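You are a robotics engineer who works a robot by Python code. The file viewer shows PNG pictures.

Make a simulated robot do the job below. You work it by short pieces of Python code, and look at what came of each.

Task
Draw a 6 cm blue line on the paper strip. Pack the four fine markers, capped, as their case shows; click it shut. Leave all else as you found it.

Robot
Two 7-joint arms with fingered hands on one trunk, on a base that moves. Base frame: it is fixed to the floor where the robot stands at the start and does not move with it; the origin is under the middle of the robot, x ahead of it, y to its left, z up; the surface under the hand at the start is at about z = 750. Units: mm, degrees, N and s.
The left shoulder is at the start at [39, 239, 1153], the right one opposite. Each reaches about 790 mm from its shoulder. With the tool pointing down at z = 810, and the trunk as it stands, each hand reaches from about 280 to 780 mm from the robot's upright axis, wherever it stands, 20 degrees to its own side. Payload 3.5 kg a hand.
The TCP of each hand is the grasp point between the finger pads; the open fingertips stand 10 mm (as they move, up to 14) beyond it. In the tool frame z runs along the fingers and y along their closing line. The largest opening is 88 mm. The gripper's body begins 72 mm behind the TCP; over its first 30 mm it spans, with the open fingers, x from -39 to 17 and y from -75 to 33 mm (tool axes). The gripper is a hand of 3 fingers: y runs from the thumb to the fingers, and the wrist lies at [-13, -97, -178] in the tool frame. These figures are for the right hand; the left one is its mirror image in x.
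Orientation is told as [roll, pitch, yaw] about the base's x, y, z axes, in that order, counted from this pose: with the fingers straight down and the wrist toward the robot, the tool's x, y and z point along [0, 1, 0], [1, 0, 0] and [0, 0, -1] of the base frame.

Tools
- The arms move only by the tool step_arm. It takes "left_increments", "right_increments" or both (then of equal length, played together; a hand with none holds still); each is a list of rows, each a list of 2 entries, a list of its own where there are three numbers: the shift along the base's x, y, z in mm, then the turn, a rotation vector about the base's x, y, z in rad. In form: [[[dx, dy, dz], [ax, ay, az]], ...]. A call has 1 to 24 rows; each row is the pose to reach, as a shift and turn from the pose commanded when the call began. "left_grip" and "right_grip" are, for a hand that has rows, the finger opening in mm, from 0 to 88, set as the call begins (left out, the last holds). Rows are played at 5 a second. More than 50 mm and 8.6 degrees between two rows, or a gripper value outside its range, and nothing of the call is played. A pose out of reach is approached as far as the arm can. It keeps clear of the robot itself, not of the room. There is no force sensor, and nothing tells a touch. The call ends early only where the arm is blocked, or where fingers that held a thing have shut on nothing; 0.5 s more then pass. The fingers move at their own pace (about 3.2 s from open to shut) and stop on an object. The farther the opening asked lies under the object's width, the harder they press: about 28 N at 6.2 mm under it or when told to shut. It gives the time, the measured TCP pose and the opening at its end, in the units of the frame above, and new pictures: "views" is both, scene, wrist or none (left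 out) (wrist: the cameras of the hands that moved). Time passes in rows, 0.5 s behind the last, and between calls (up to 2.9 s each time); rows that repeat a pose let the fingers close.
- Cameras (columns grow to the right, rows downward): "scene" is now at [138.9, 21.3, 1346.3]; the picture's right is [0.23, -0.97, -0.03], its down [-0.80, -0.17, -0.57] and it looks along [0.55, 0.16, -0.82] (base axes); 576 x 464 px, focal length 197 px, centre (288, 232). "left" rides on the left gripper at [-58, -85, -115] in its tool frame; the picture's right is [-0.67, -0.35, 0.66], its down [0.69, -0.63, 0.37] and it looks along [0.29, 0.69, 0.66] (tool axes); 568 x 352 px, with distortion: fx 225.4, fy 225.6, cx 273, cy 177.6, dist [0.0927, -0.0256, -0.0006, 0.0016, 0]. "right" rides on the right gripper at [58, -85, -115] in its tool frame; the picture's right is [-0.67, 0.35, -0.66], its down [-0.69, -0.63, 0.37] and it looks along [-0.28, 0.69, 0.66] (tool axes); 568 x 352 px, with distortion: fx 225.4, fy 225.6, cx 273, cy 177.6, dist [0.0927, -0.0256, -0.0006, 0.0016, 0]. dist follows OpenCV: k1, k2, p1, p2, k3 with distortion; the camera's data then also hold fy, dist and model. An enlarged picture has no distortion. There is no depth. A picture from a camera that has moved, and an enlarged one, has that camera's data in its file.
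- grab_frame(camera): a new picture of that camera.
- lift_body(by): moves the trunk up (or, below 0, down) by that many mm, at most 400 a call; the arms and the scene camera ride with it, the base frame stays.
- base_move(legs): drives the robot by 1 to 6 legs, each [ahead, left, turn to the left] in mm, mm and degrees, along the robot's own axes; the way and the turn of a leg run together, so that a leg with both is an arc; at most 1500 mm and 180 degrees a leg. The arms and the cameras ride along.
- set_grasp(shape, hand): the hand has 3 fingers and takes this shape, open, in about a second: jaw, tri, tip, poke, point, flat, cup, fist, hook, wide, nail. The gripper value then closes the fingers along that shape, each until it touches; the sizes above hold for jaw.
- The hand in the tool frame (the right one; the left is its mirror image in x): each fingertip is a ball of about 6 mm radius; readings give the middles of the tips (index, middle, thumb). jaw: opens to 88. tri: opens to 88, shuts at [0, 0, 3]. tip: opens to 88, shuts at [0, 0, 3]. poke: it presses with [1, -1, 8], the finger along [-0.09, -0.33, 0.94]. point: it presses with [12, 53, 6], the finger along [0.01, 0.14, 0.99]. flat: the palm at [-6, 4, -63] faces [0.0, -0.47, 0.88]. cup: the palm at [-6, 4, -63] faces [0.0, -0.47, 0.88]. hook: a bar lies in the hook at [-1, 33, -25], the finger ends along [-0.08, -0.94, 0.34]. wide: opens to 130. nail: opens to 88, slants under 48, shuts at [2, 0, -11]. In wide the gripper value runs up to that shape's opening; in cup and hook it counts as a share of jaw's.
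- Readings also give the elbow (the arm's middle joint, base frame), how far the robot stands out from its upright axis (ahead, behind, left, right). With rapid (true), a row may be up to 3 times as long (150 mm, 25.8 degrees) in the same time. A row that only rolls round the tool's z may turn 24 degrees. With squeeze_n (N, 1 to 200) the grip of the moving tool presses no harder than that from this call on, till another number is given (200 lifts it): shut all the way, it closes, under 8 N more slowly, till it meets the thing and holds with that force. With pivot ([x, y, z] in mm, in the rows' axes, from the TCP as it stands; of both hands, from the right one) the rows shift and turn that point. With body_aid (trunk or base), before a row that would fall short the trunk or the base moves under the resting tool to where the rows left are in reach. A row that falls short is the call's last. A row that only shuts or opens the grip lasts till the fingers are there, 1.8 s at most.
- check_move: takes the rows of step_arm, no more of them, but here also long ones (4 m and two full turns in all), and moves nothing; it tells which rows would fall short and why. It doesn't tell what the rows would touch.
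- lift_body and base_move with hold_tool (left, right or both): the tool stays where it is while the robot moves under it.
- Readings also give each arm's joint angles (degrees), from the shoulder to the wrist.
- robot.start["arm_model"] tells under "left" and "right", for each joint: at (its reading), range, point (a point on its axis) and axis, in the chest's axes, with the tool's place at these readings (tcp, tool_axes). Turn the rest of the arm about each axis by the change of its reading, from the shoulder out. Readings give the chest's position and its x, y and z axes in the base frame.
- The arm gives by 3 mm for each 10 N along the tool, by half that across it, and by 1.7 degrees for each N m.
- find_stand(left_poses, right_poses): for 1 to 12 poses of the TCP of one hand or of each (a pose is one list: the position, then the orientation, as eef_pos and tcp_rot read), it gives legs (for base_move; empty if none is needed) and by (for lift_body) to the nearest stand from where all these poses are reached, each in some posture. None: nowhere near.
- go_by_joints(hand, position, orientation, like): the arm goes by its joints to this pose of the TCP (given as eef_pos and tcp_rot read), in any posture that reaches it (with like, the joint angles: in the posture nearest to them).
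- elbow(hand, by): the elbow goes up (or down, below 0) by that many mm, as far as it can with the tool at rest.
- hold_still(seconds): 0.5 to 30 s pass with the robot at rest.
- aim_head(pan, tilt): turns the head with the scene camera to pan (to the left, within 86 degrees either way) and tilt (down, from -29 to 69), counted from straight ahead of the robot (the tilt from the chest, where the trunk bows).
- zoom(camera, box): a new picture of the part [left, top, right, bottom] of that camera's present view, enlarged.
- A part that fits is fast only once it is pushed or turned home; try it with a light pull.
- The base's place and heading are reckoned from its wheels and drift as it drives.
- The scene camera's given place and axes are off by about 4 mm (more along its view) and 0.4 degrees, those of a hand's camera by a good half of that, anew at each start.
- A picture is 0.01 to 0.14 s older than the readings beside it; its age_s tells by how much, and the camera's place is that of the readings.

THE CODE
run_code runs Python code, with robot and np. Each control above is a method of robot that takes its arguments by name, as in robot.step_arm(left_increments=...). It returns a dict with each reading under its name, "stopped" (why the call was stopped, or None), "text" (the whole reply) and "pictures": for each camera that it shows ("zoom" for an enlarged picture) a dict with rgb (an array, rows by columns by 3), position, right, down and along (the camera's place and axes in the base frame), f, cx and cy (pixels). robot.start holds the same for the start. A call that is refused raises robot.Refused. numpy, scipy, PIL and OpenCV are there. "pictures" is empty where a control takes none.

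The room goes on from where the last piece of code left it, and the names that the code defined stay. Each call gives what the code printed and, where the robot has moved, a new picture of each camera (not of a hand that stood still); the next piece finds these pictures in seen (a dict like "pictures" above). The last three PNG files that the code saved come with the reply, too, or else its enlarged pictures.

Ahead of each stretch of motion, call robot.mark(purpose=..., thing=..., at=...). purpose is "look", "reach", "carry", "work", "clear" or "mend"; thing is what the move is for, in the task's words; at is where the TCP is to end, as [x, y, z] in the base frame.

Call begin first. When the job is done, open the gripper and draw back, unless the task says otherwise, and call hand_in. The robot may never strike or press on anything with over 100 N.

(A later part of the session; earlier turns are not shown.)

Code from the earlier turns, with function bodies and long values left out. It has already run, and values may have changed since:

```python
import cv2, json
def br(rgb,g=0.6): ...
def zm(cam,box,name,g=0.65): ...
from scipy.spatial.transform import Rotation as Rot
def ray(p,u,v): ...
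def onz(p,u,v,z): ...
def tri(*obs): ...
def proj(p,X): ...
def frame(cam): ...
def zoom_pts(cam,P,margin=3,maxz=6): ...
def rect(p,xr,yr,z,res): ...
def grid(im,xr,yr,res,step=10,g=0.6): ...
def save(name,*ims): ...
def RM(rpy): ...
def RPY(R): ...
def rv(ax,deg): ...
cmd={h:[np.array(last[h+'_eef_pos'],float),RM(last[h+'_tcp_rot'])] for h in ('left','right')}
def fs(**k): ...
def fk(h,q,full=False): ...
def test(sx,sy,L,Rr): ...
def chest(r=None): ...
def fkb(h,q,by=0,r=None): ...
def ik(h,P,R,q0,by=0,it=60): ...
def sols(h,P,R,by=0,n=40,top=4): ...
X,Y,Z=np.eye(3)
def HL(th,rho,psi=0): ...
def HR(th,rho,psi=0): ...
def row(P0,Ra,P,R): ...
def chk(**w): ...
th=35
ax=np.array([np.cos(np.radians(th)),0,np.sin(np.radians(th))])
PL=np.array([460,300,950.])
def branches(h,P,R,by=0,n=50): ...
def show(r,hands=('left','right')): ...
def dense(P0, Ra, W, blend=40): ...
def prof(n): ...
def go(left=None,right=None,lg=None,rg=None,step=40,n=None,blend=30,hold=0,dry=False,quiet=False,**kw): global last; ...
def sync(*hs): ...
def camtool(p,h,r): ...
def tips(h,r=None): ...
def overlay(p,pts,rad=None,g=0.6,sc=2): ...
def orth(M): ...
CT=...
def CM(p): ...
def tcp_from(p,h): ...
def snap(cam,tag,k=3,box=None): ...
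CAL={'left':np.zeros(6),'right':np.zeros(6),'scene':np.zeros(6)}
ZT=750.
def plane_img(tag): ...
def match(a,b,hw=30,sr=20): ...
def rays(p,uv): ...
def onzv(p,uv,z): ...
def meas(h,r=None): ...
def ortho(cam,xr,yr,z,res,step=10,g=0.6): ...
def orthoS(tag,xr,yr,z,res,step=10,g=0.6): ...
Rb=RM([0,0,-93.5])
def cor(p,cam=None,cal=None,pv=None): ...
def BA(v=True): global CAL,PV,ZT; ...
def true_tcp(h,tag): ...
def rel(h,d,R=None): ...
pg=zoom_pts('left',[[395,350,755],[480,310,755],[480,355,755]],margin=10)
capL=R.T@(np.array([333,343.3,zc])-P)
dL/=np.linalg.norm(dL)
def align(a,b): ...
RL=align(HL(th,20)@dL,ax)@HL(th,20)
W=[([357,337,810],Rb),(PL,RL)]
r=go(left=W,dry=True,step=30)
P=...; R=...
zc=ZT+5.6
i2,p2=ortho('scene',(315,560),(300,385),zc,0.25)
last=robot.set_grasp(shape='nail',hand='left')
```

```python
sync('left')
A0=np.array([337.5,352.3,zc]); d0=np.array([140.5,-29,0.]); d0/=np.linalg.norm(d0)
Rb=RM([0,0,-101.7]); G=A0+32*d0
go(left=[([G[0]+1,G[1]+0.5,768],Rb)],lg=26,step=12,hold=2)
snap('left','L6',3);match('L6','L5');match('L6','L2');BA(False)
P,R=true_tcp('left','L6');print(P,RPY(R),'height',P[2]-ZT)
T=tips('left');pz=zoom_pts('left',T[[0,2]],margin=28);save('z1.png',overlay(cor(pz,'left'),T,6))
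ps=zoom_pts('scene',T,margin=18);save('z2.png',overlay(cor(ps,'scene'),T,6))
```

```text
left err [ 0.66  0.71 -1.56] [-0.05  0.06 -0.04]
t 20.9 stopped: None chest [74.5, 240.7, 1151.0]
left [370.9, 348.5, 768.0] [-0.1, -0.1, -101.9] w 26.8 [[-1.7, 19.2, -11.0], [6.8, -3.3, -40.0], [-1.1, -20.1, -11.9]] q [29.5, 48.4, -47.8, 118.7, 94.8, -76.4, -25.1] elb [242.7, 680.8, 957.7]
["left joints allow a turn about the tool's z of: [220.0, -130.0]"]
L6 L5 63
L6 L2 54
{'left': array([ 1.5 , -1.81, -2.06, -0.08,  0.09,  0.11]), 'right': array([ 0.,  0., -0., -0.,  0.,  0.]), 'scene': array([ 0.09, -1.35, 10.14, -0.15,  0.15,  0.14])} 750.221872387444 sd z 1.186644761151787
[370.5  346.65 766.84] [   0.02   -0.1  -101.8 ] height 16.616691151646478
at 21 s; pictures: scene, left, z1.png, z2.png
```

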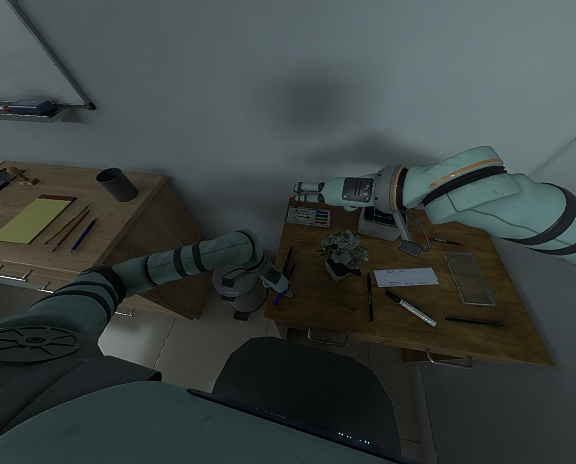

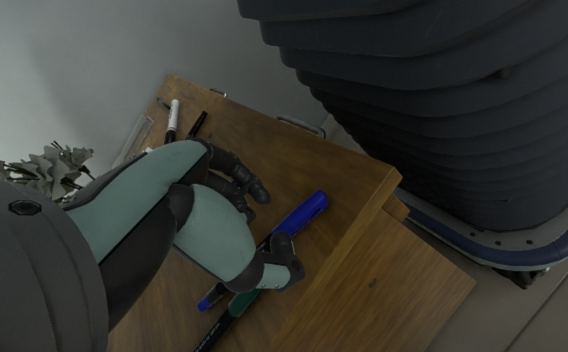

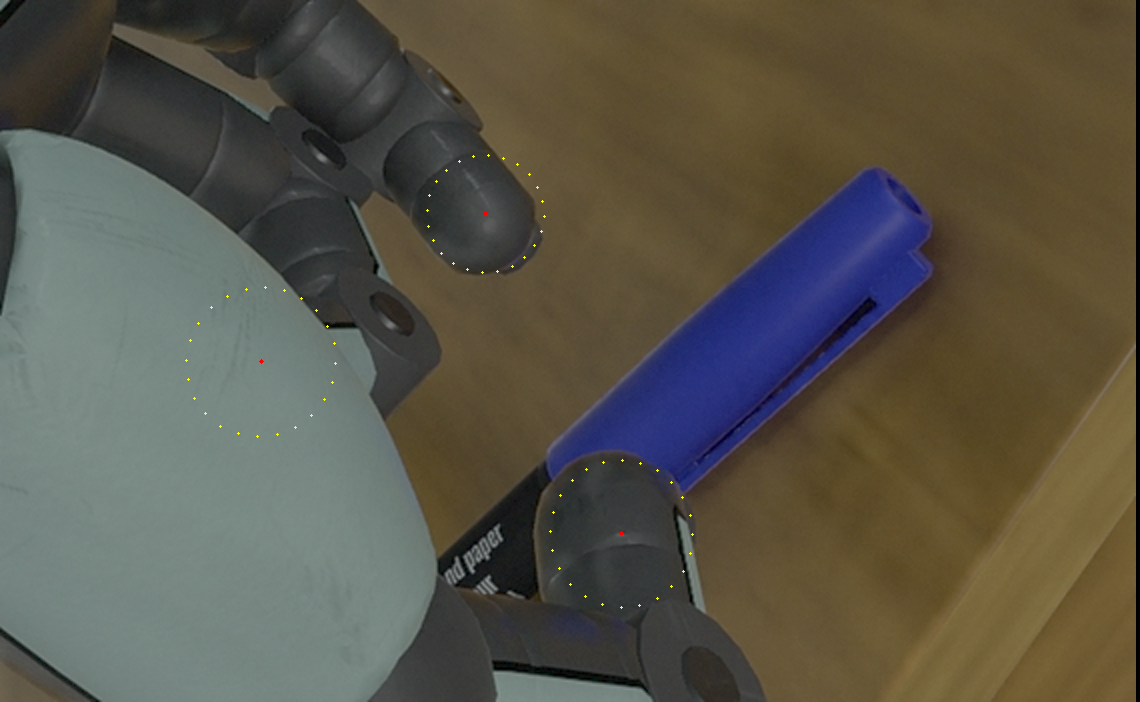

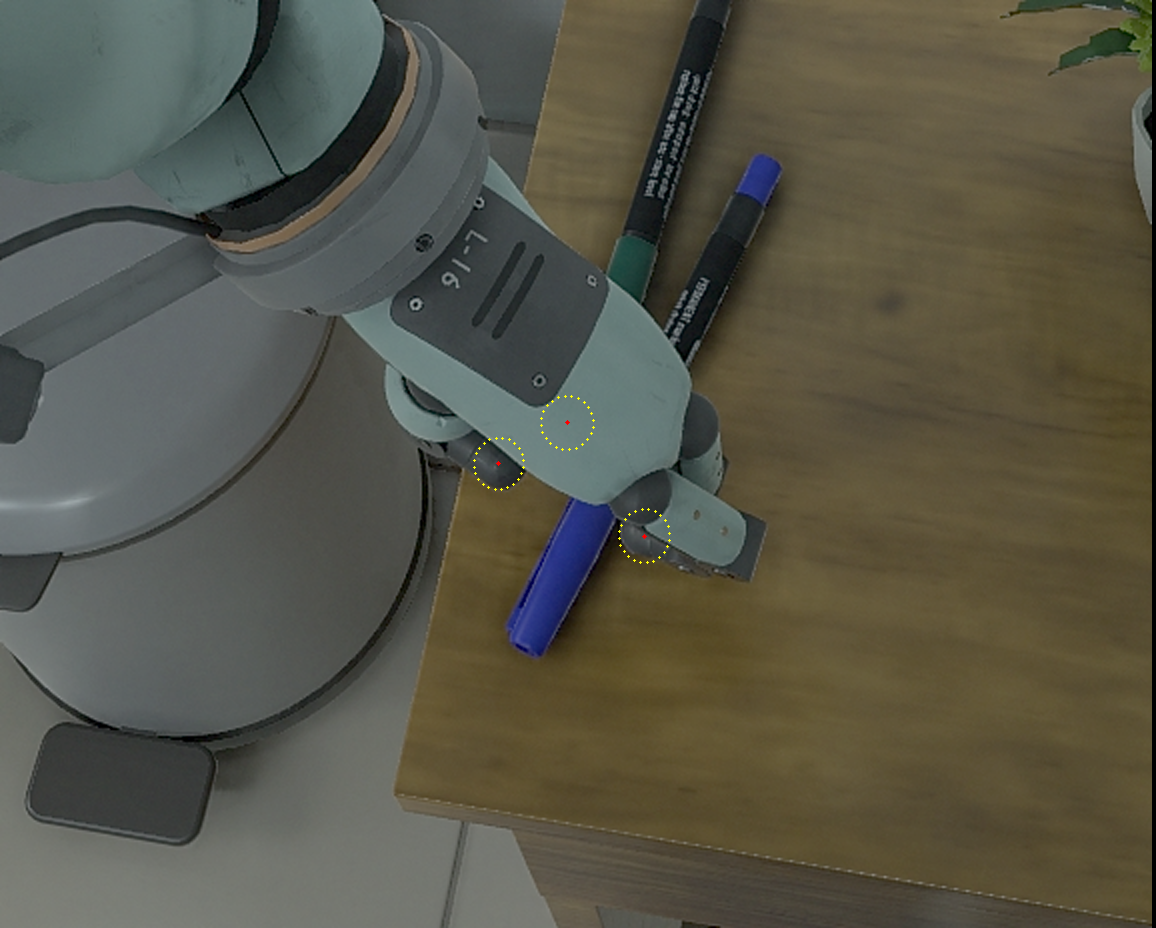

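```python
def toolcam(p,h):
    q=dict(p); c=CAL[h]; t,C=CT[h]; q['position']=t+C@c[:3]; q['right'],q['down'],q['along']=(C@Rot.from_rotvec(np.radians(c[3:])).as_matrix()).T; return q
def onplane(p,u,v,n,val):
    o,d=ray(p,u,v); n=np.array(n,float); return o+d*(val-o@n)/(d@n)
tz=toolcam(pz,'left')
print('thumb IP',onplane(tz,710/2,680/2,X,-8),'thumb tip',onplane(tz,612/2,528/2,X,-1.5),'index DIP',onplane(tz,444/2,86/2,X,-8),'index tip',onplane(tz,476/2,214/2,X,-1.7),'nail',onplane(tz,528/2,262/2,X,-2))
print('cap tip in tool',R.T@(onz(cor(pz,'left'),905/2,196/2,ZT+5.6)-P), onz(cor(pz,'left'),905/2,196/2,ZT+5.6))
pz2=zoom_pts('left',T[[0]],margin=10);save('z1.png',overlay(pz2,[[0,0,0]],g=0.5))
pz3=zoom_pts('left',T[[2]]+[0,8,0],margin=10);save('z2.png',overlay(pz3,[[0,0,0]],g=0.5))
```

```text
thumb IP [ -8.   -40.03 -20.64] thumb tip [ -1.5  -20.64 -13.11] index DIP [ -8.    28.19 -18.29] index tip [ -1.7   17.93 -12.24] nail [-2.   12.83 -7.22]
cap tip in tool [-33.1    0.69  11.  ] [337.96 352.72 755.82]
at 21 s; pictures: z1.png, z2.png
```

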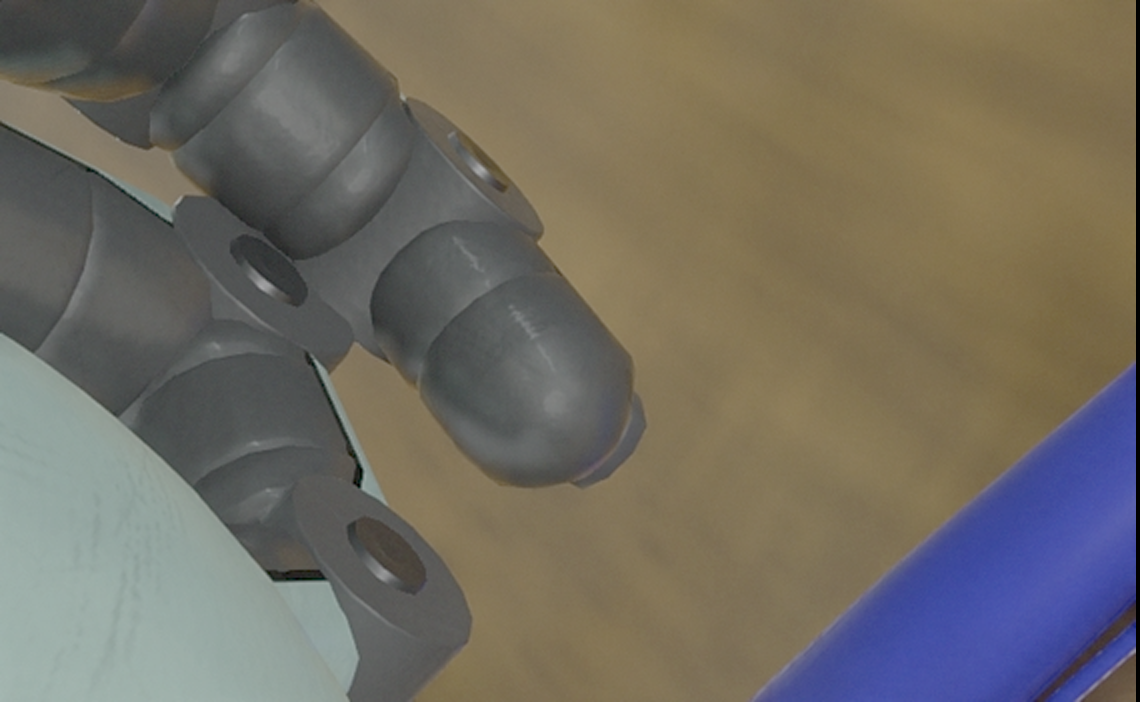

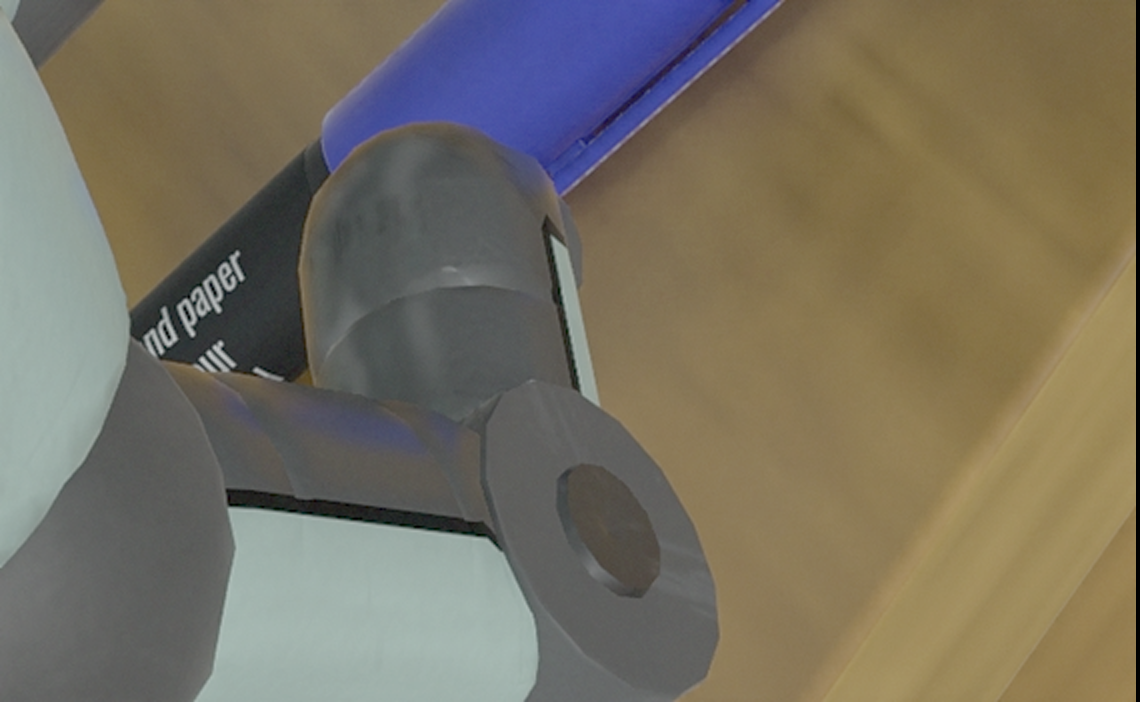

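```python
cmd['left']=[P.copy(),R.copy()]
d=R@[12.4,1.5,0]
go(left=[(P+d+[0,0,-6],Rb),(np.r_[(P+d)[:2],746.6],Rb)],step=8,blend=3)
snap('left','L7',3);match('L7','L6');match('L7','L2');BA(False)
P,R=true_tcp('left','L7');print(P,RPY(R),'height',P[2]-ZT)
T=tips('left');pz=zoom_pts('left',T[[0,2]],margin=28);save('z1.png',overlay(cor(pz,'left'),T,6))
```

```text
left err [-1.17  0.85  1.15] [ 0.02  0.04 -0.16]
t 22.2 stopped: None chest [74.2, 240.6, 1151.4]
left [382.4, 343.6, 747.2] [-0.1, -0.1, -101.9] w 26.9 [[-1.7, 19.2, -11.0], [6.8, -3.3, -40.0], [-1.1, -20.1, -11.9]] q [28.9, 45.2, -47.5, 113.5, 94.1, -76.6, -28.8] elb [241.0, 666.7, 945.2]
["left joints allow a turn about the tool's z of: [220.0, -120.0]"]
L7 L6 45
L7 L2 36
{'left': array([ 1.52, -1.81, -1.78, -0.09,  0.07,  0.1 ]), 'right': array([-0.,  0.,  0., -0.,  0.,  0.]), 'scene': array([ 0.01, -0.9 , 11.95, -0.16,  0.15,  0.14])} 750.6645461135332 sd z 1.1167185911835715
[381.28 343.04 747.58] [   0.05   -0.07 -101.74] height -3.087284367307234
at 22 s; pictures: scene, left, z1.png
```

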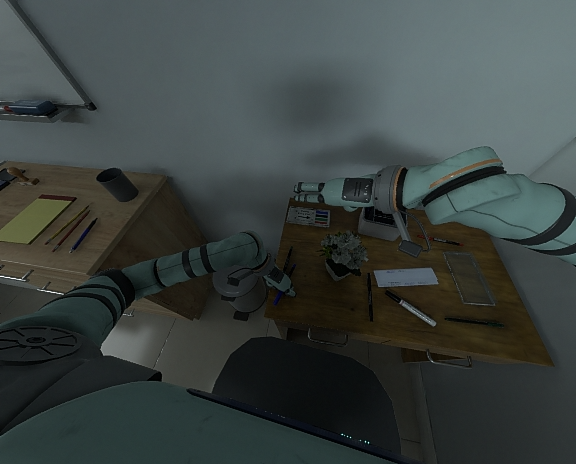

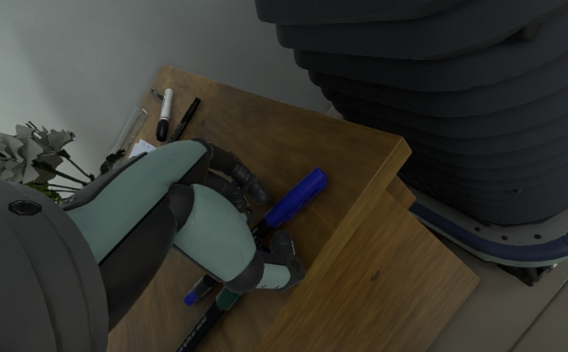

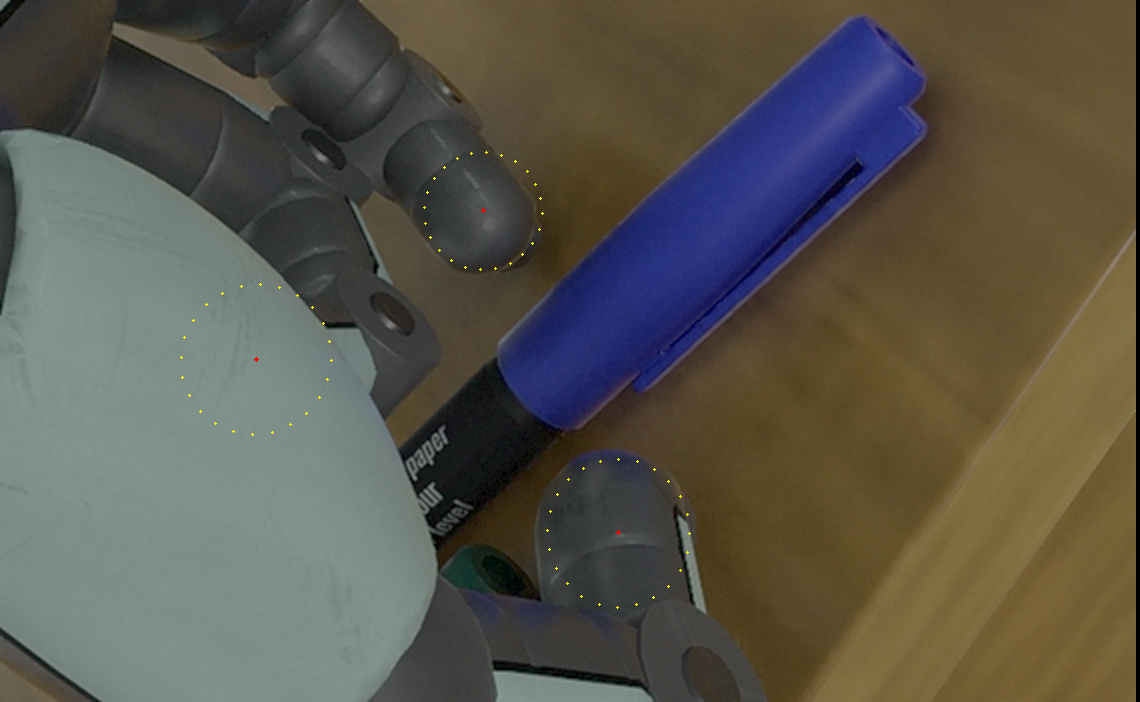

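```python
tz=toolcam(pz,'left'); zz=P[2]-ZT-5.6
mouth=onplane(tz,536/2,389/2,Z,zz);print('mouth',mouth,'captip',onplane(tz,895/2,45/2,Z,zz),'clip end',onplane(tz,638/2,388/2,Z,zz+2.5))
dx=min(0,mouth[0]-3.0)
go(left=rel('left',R@[dx,0,0]+[0,0,-1.8]),n=1)
pz_a=zoom_pts('left',tips('left')[[0,2]],margin=28)
go(left=rel('left',[0,0,0]),n=1,hold=7,lg=0,squeeze_n=6)
T=tips('left');pz=zoom_pts('left',T[[0,2]],margin=36);save('z1.png',overlay(cor(pz,'left'),T,6))
snap('left','L8',3);match('L8','L6');match('L8','L7');BA(False)
P,R=true_tcp('left','L8');print(P,RPY(R),'height',P[2]-ZT,true_tcp('left','L7')[0])
```

```text
mouth [ 2.36 -0.82 -8.69] captip [-44.57  -0.49  -8.69] clip end [-6.12 -6.91 -6.19]
left err [-0.21 -0.03 -0.61] [ 0.01 -0.01 -0.07]
t 22.7 stopped: None chest [74.3, 240.6, 1151.4]
left [382.0, 343.2, 745.3] [-0.1, -0.1, -101.9] w 26.9 [[-1.7, 19.2, -11.0], [6.8, -3.3, -40.0], [-1.1, -20.1, -11.9]] q [28.6, 45.0, -47.7, 113.4, 93.7, -76.4, -29.0] elb [238.9, 667.0, 944.3]
["left joints allow a turn about the tool's z of: [220.0, -120.0]"]
left err [-0.09 -0.01 -0.53] [ 0.02 -0.01 -0.06]
t 25.5 stopped: None chest [74.3, 240.6, 1151.4]
left [382.1, 343.2, 745.4] [-0.1, -0.1, -101.9] w 6.3 [[-2.5, 6.2, -10.9], [7.0, -1.4, -48.4], [-1.8, -13.0, -12.0]] q [28.6, 45.0, -47.7, 113.4, 93.8, -76.4, -29.0] elb [238.9, 667.0, 944.3]
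["left joints allow a turn about the tool's z of: [220.0, -120.0]"]
L8 L6 47
L8 L7 57
{'left': array([ 1.55, -1.77, -1.54, -0.08,  0.07,  0.12]), 'right': array([ 0.,  0., -0.,  0.,  0., -0.]), 'scene': array([ 0.14, -0.88, 12.14, -0.16,  0.15,  0.16])} 750.3196671947642 sd z 1.0760037778436624
[380.51 342.64 745.25] [   0.06   -0.04 -101.73] height -5.071261289267909 [381.43 343.02 747.4 ]
at 26 s; pictures: scene, left, z1.png
```

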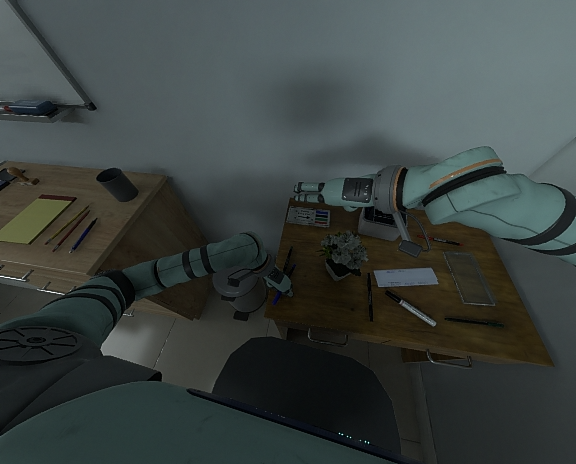

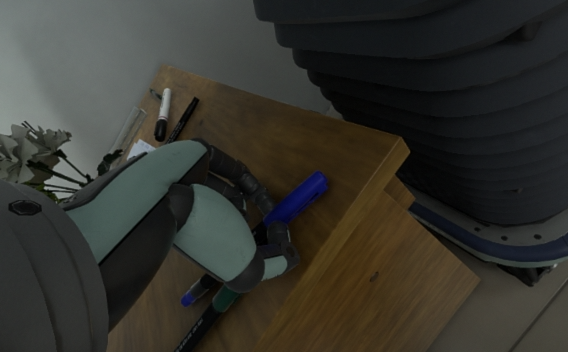

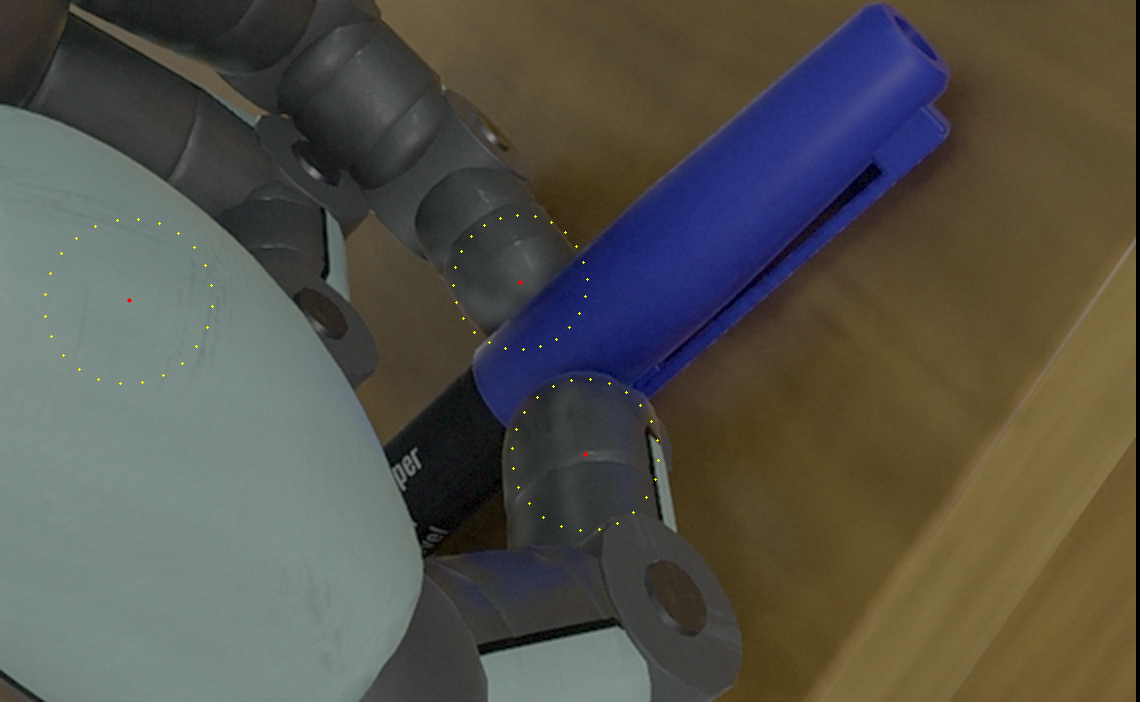

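```python
robot.mark(purpose='carry',thing='blue fine marker',at=[float(v) for v in PL])
boxL=[165,150,365,320]
def zz_(cam,box): return robot.zoom(camera=cam,box=box)['pictures']['zoom']
b0=zz_('left',boxL)
go(left=rel('left',[0,0,24]),step=8)
b1=zz_('left',boxL)
save('z1.png',br(b0['rgb']),br(b1['rgb']))
T=tips('left');pz=zoom_pts('left',T[[0,2]],margin=36);save('z2.png',overlay(cor(pz,'left'),T,6))
```

```text
left err [-0.52 -0.66  1.11] [ 0.09 -0.09 -0.05]
t 26.7 stopped: None chest [74.3, 240.7, 1151.4]
left [381.1, 343.5, 769.6] [-0.1, 0.0, -101.8] w 6.0 [[-2.5, 6.2, -10.9], [7.0, -1.4, -48.4], [-1.8, -13.0, -12.0]] q [30.7, 47.1, -47.3, 116.9, 95.8, -77.7, -25.1] elb [247.1, 671.0, 956.8]
["left joints allow a turn about the tool's z of: [230.0, -130.0]"]
at 27 s; pictures: scene, left, z1.png, z2.png
```

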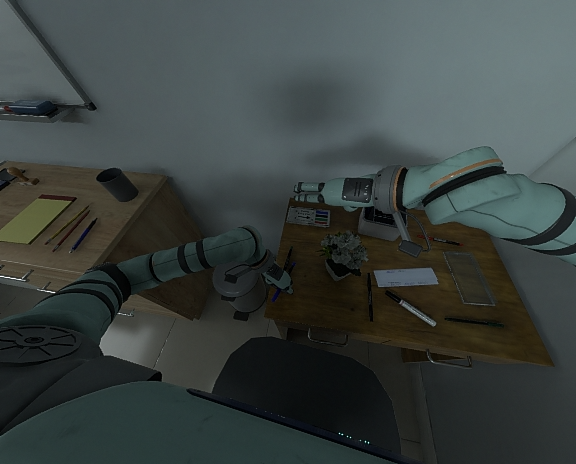

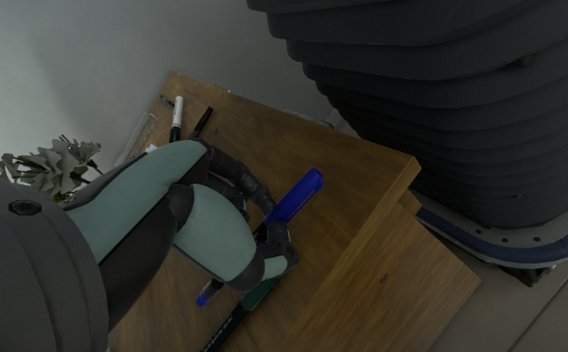

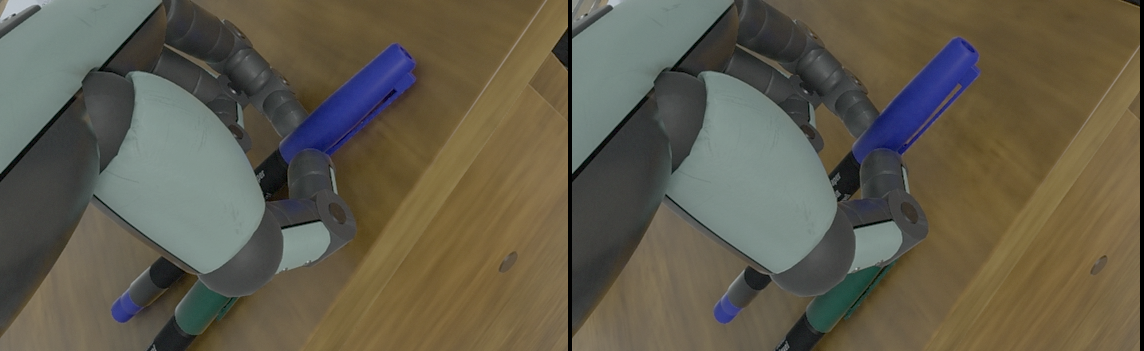

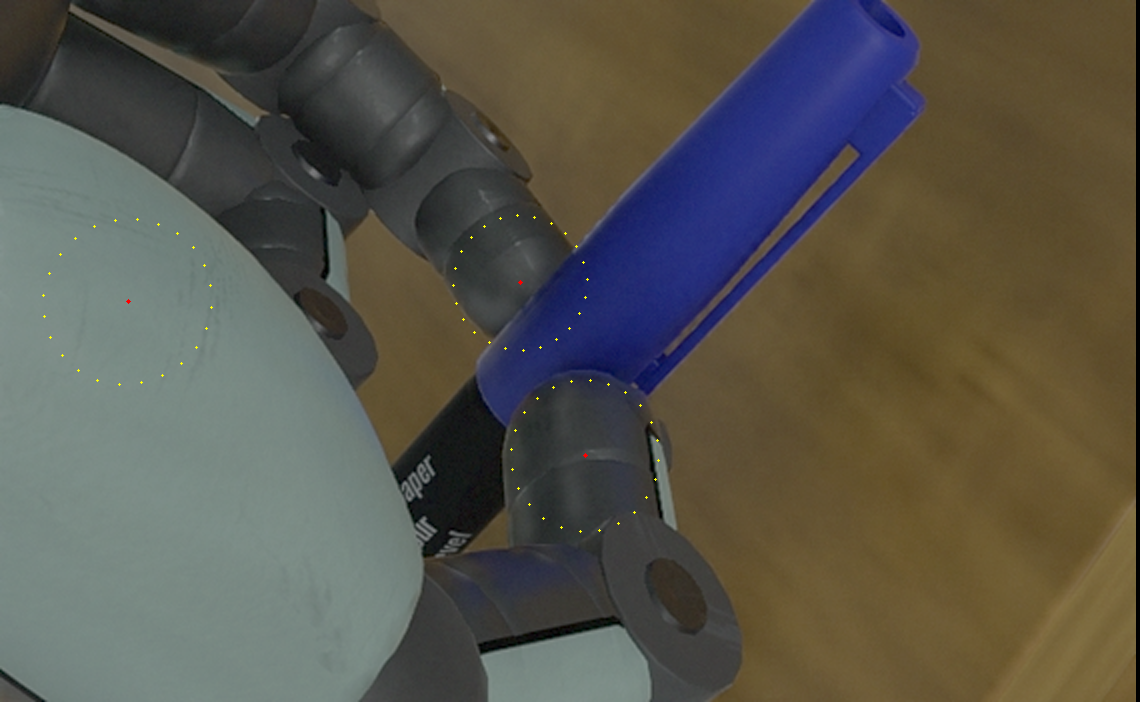

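```python
def bluemask(rgb):
    a=cv2.GaussianBlur(rgb.astype(np.float32),(0,0),0.8); return ((a[...,2]>1.7*a[...,0])&(a[...,2]>1.7*a[...,1])&(a[...,2]>25)).astype(np.uint8)
def blobs(m,amin=40):
    n,l,st,ce=cv2.connectedComponentsWithStats(m); return [(int(st[i,4]),ce[i]) for i in range(1,n) if st[i,4]>amin]
P,R=meas('left')
pS=zoom_pts('scene',[P+R@[-50,0,-10],P+R@[100,0,0]],margin=10)
print(blobs(bluemask(pS['rgb'])),blobs(bluemask(b1['rgb'])),blobs(bluemask(b0['rgb'])))
save('z1.png',overlay(pS,[[0,0,0]]))
u=min(blobs(bluemask(pS['rgb'])),key=lambda a:a[1][1])[1]; v=max(blobs(bluemask(b1['rgb'])),key=lambda a:a[1][1])[1]
Xt,e=tri((cor(pS,'scene'),*u),(cor(b1,'left'),*v));print(Xt,e,R.T@(Xt-P))
```

```text
[(333, array([341.46, 121.08])), (1997, array([234.49, 307.54]))] [(5877, array([348.3 , 100.65])), (432, array([153.39, 310.6 ]))] [(6318, array([352.31, 105.09])), (510, array([124.29, 308.63]))]
[470.14 325.71 769.58] [0.8, 0.8] [90.43 -2.05  0.44]
at 27 s; pictures: z1.png
```

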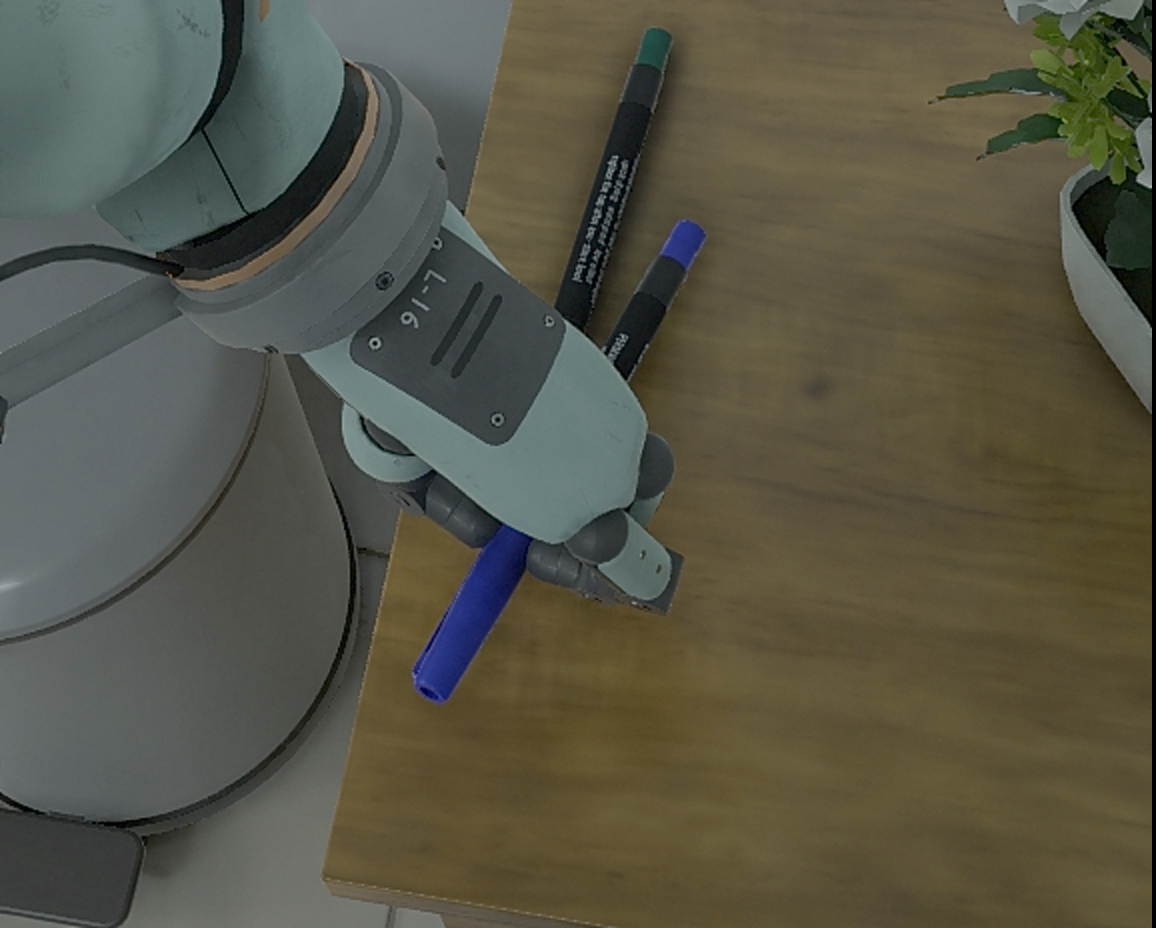

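```python
Xc,e=tri((cor(pS,'scene'),428/2,692/2),(cor(pz,'left'),881/2,15/2));print('cap tip',e,R.T@(Xc-P))
tz=toolcam(pz,'left');print(onplane(tz,512/2,280/2,X,-2.3),onplane(tz,578/2,445/2,X,-2))
go(left=rel('left',[5,-28,8]),step=8,hold=2,lg=0,squeeze_n=13)
b2=zz_('left',boxL)
save('z1.png',br(b1['rgb']),br(b2['rgb']))
print(blobs(bluemask(b2['rgb'])))
T=tips('left');pz=zoom_pts('left',T[[0,2]],margin=36);save('z2.png',overlay(cor(pz,'left'),T,6))
```

```text
cap tip [0.1, 0.1] [-43.82  -4.72 -16.25]
[ -2.3    6.31 -11.63] [ -2.   -12.41 -12.67]
left err [-2.19 -0.38  0.34] [-0.01 -0.04 -0.1 ]
t 28.2 stopped: None chest [74.4, 240.5, 1151.4]
left [386.7, 314.6, 778.5] [-0.1, 0.0, -101.9] w 4.7 [[-3.7, 4.9, -10.0], [7.0, -1.4, -48.4], [-1.9, -11.6, -11.7]] q [34.5, 43.2, -49.6, 116.3, 94.0, -78.8, -19.9] elb [273.3, 655.1, 954.9]
["left joints allow a turn about the tool's z of: [230.0, -130.0]"]
[(5844, array([346.92,  96.39])), (416, array([163.97, 317.32]))]
at 28 s; pictures: scene, left, z1.png, z2.png
```

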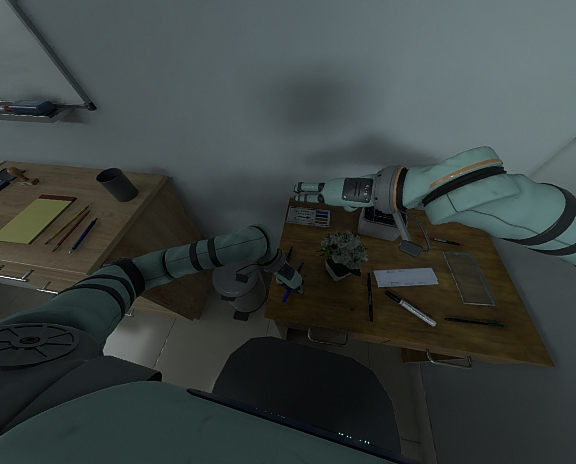

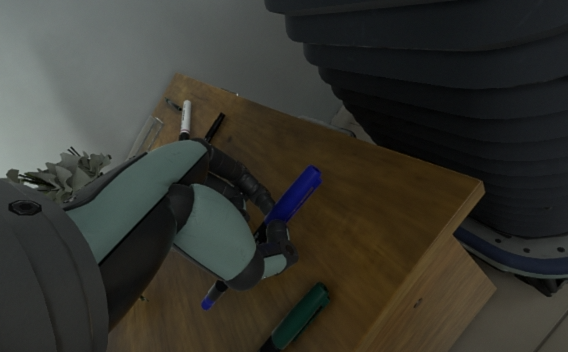

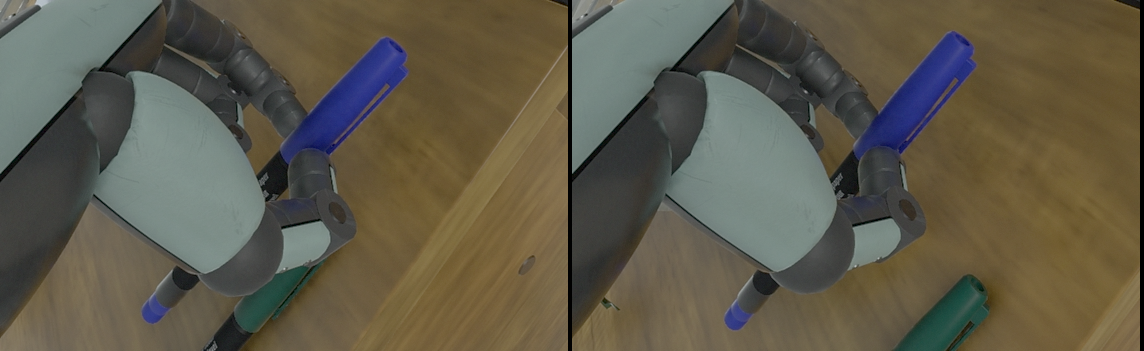

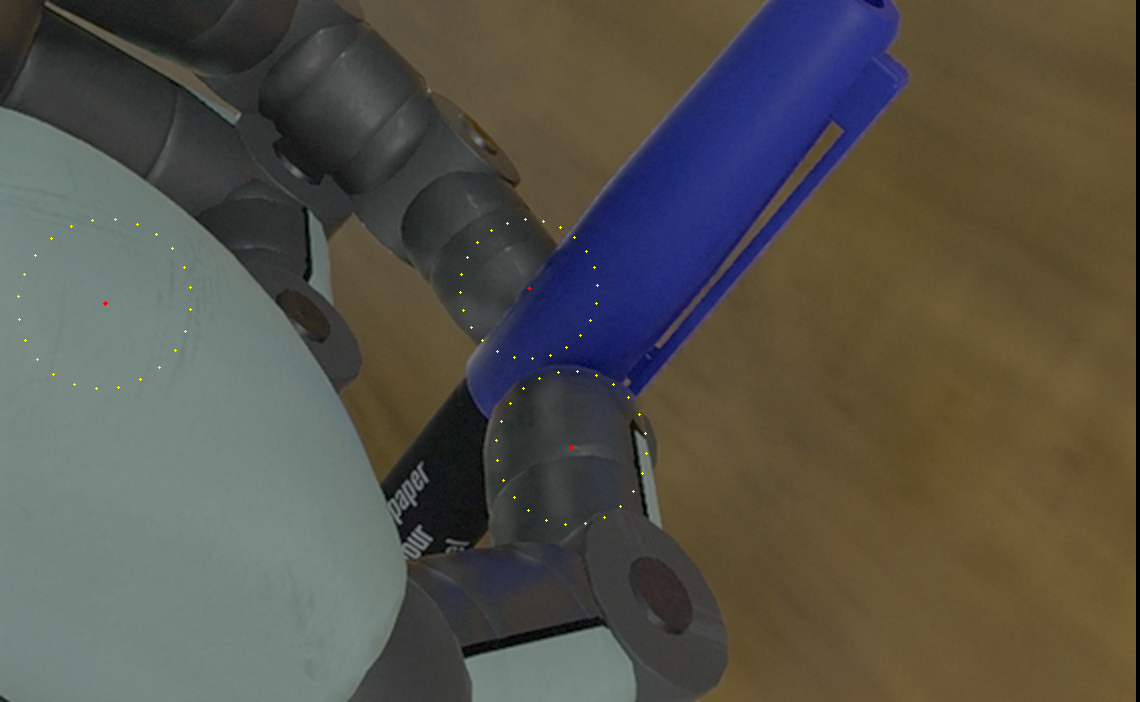

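```python
capL=np.array([-43.5,-4,-17.5]); dL=np.array([133.5,1,21.]); dL/=np.linalg.norm(dL)
th=28; ax=np.array([np.cos(np.radians(th)),0,np.sin(np.radians(th))])
RL=align(HL(th,42)@dL,ax)@HL(th,42); PL=np.array([445,305,945.])
RR=HR(th,45); G=PL+RL@(capL+86*dL); print(G,RPY(RL),RPY(RR))
WL=[(cmd['left'][0]+[10,0,70],cmd['left'][1]),(PL,RL)]; WR=[(G-50*RR[:,2],RR)]
r=go(left=WL,right=WR,dry=True,step=35)
if 'every row' in r['text']:
    go(left=WL,right=WR,step=35,rg=28)
    b3=zz_('left',boxL);save('z1.png',br(b2['rgb']),br(b3['rgb']));print(blobs(bluemask(b3['rgb'])))
    P,R=meas('left'); A=P+R@capL; B=A+143*R@dL
    pS=zoom_pts('scene',[A,B],margin=12);pR=zoom_pts('right',[A,B],margin=12)
    for n,p_,c_ in (('z2.png',pS,'scene'),('z3.png',pR,'right')): save(n,overlay(cor(p_,c_),[A,A+48*R@dL,B,*tips('right')],4.5))
```

```text
[478.05 314.77 968.65] [  44.28  -36.49 -112.51] [-36.94 -38.63 115.15]
14 rows: every row is in reach
left fingertips at the last pose, as now bent (base frame): [[436.0, 308.0, 954.0], [427.0, 340.0, 978.0], [441.0, 322.0, 945.0]]
right fingertips at the last pose, as now bent (base frame): [[442.0, 316.0, 1027.0], [454.0, 317.0, 1033.0], [479.0, 245.0, 968.0]]
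left err [-0.4   0.25  3.06] [-0.03 -0.04 -0.11]
right err [ 0.86  1.3  -1.18] [0.24 0.2  0.04]
t 31.3 stopped: None chest [74.2, 240.5, 1150.8]
left [444.7, 306.2, 947.5] [44.3, -36.5, -112.5] w 4.7 [[-3.7, 4.9, -10.0], [7.0, -1.4, -48.4], [-3.4, -11.8, -12.3]] q [13.6, 36.8, -15.5, 125.7, 113.8, -57.2, -70.0] elb [176.2, 649.6, 906.3]
right [461.3, 279.9, 998.8] [-36.9, -38.9, 115.1] w 28.9 [[4.7, 20.2, 2.8], [-9.2, 20.2, 3.7], [-0.6, -21.4, 2.3]] q [48.4, 46.9, -46.6, 120.5, 109.9, -29.4, -58.8] elb [326.5, -173.6, 1004.2]
["left joints allow a turn about the tool's z of: [180.0, -80.0]", "right joints allow a turn about the tool's z of: [10.0, -330.0]"]
[(4952, array([347.57,  91.02])), (402, array([165.24, 321.02]))]
at 31 s; pictures: scene, right, left, z1.png, z2.png, z3.png
```

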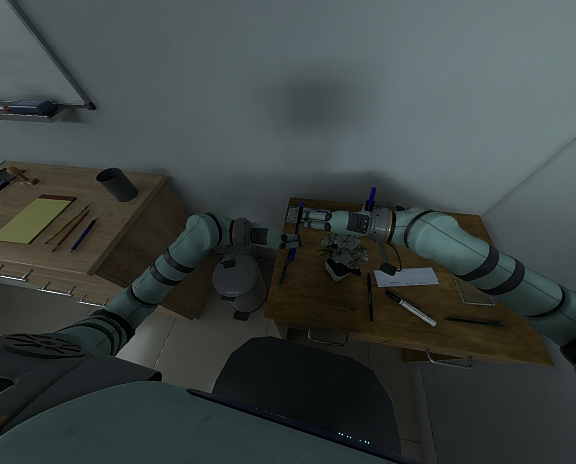

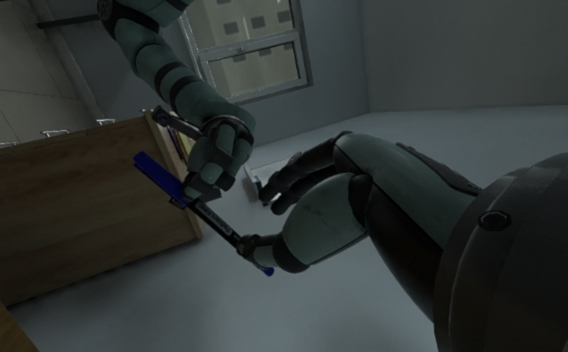

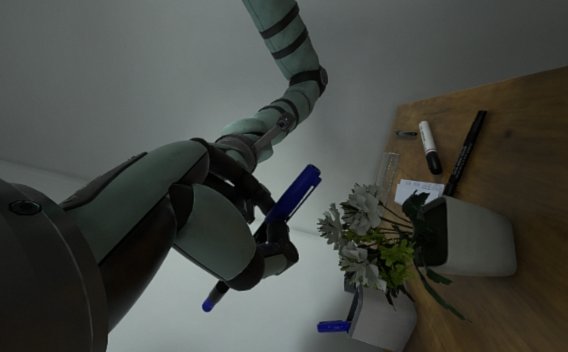

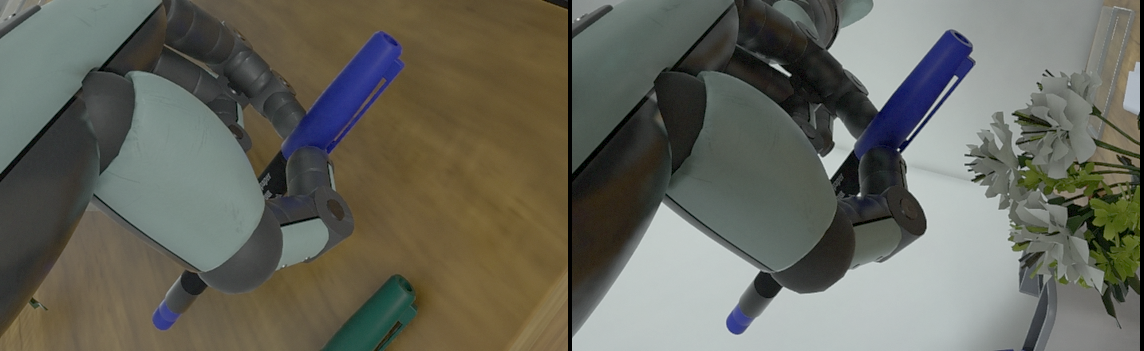

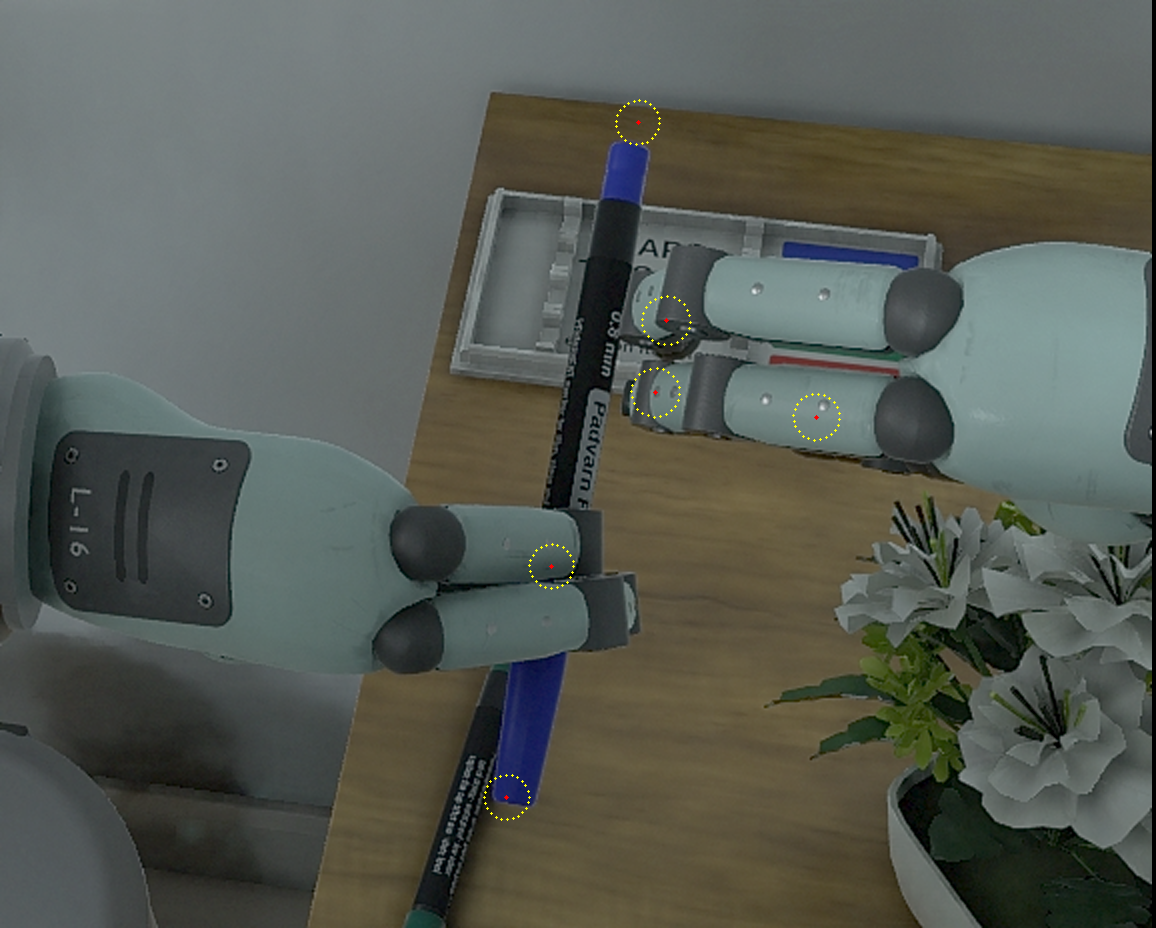

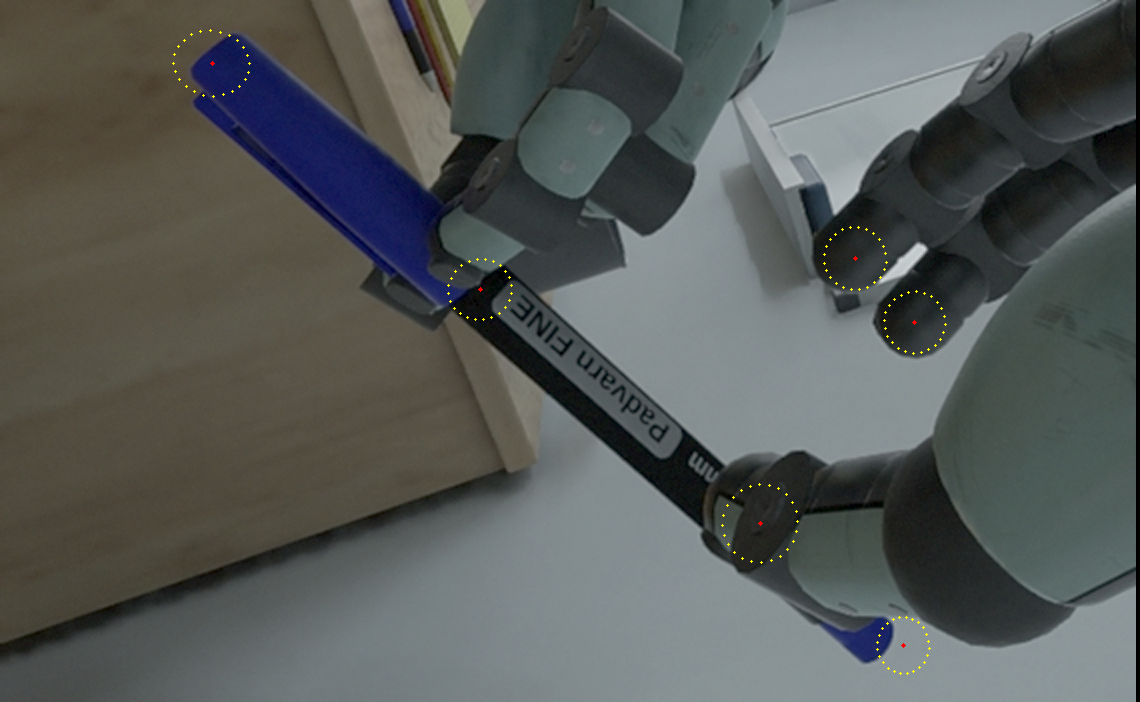

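```python
PLm,RLm=meas('left');PRm,RRm=meas('right')
n1=zoom_pts('right',[PLm+RLm@[-10,-3,-11]],margin=10);save('z1.png',overlay(n1,[[0,0,0]],g=0.45))
TR=tips('right');n2=zoom_pts('right',TR,margin=16);save('z2.png',overlay(cor(n2,'right'),TR,6,g=0.5))
save('z3.png',overlay(b3,[[0,0,0]],g=0.6))
```

```text
at 31 s; pictures: z1.png, z2.png, z3.png
```

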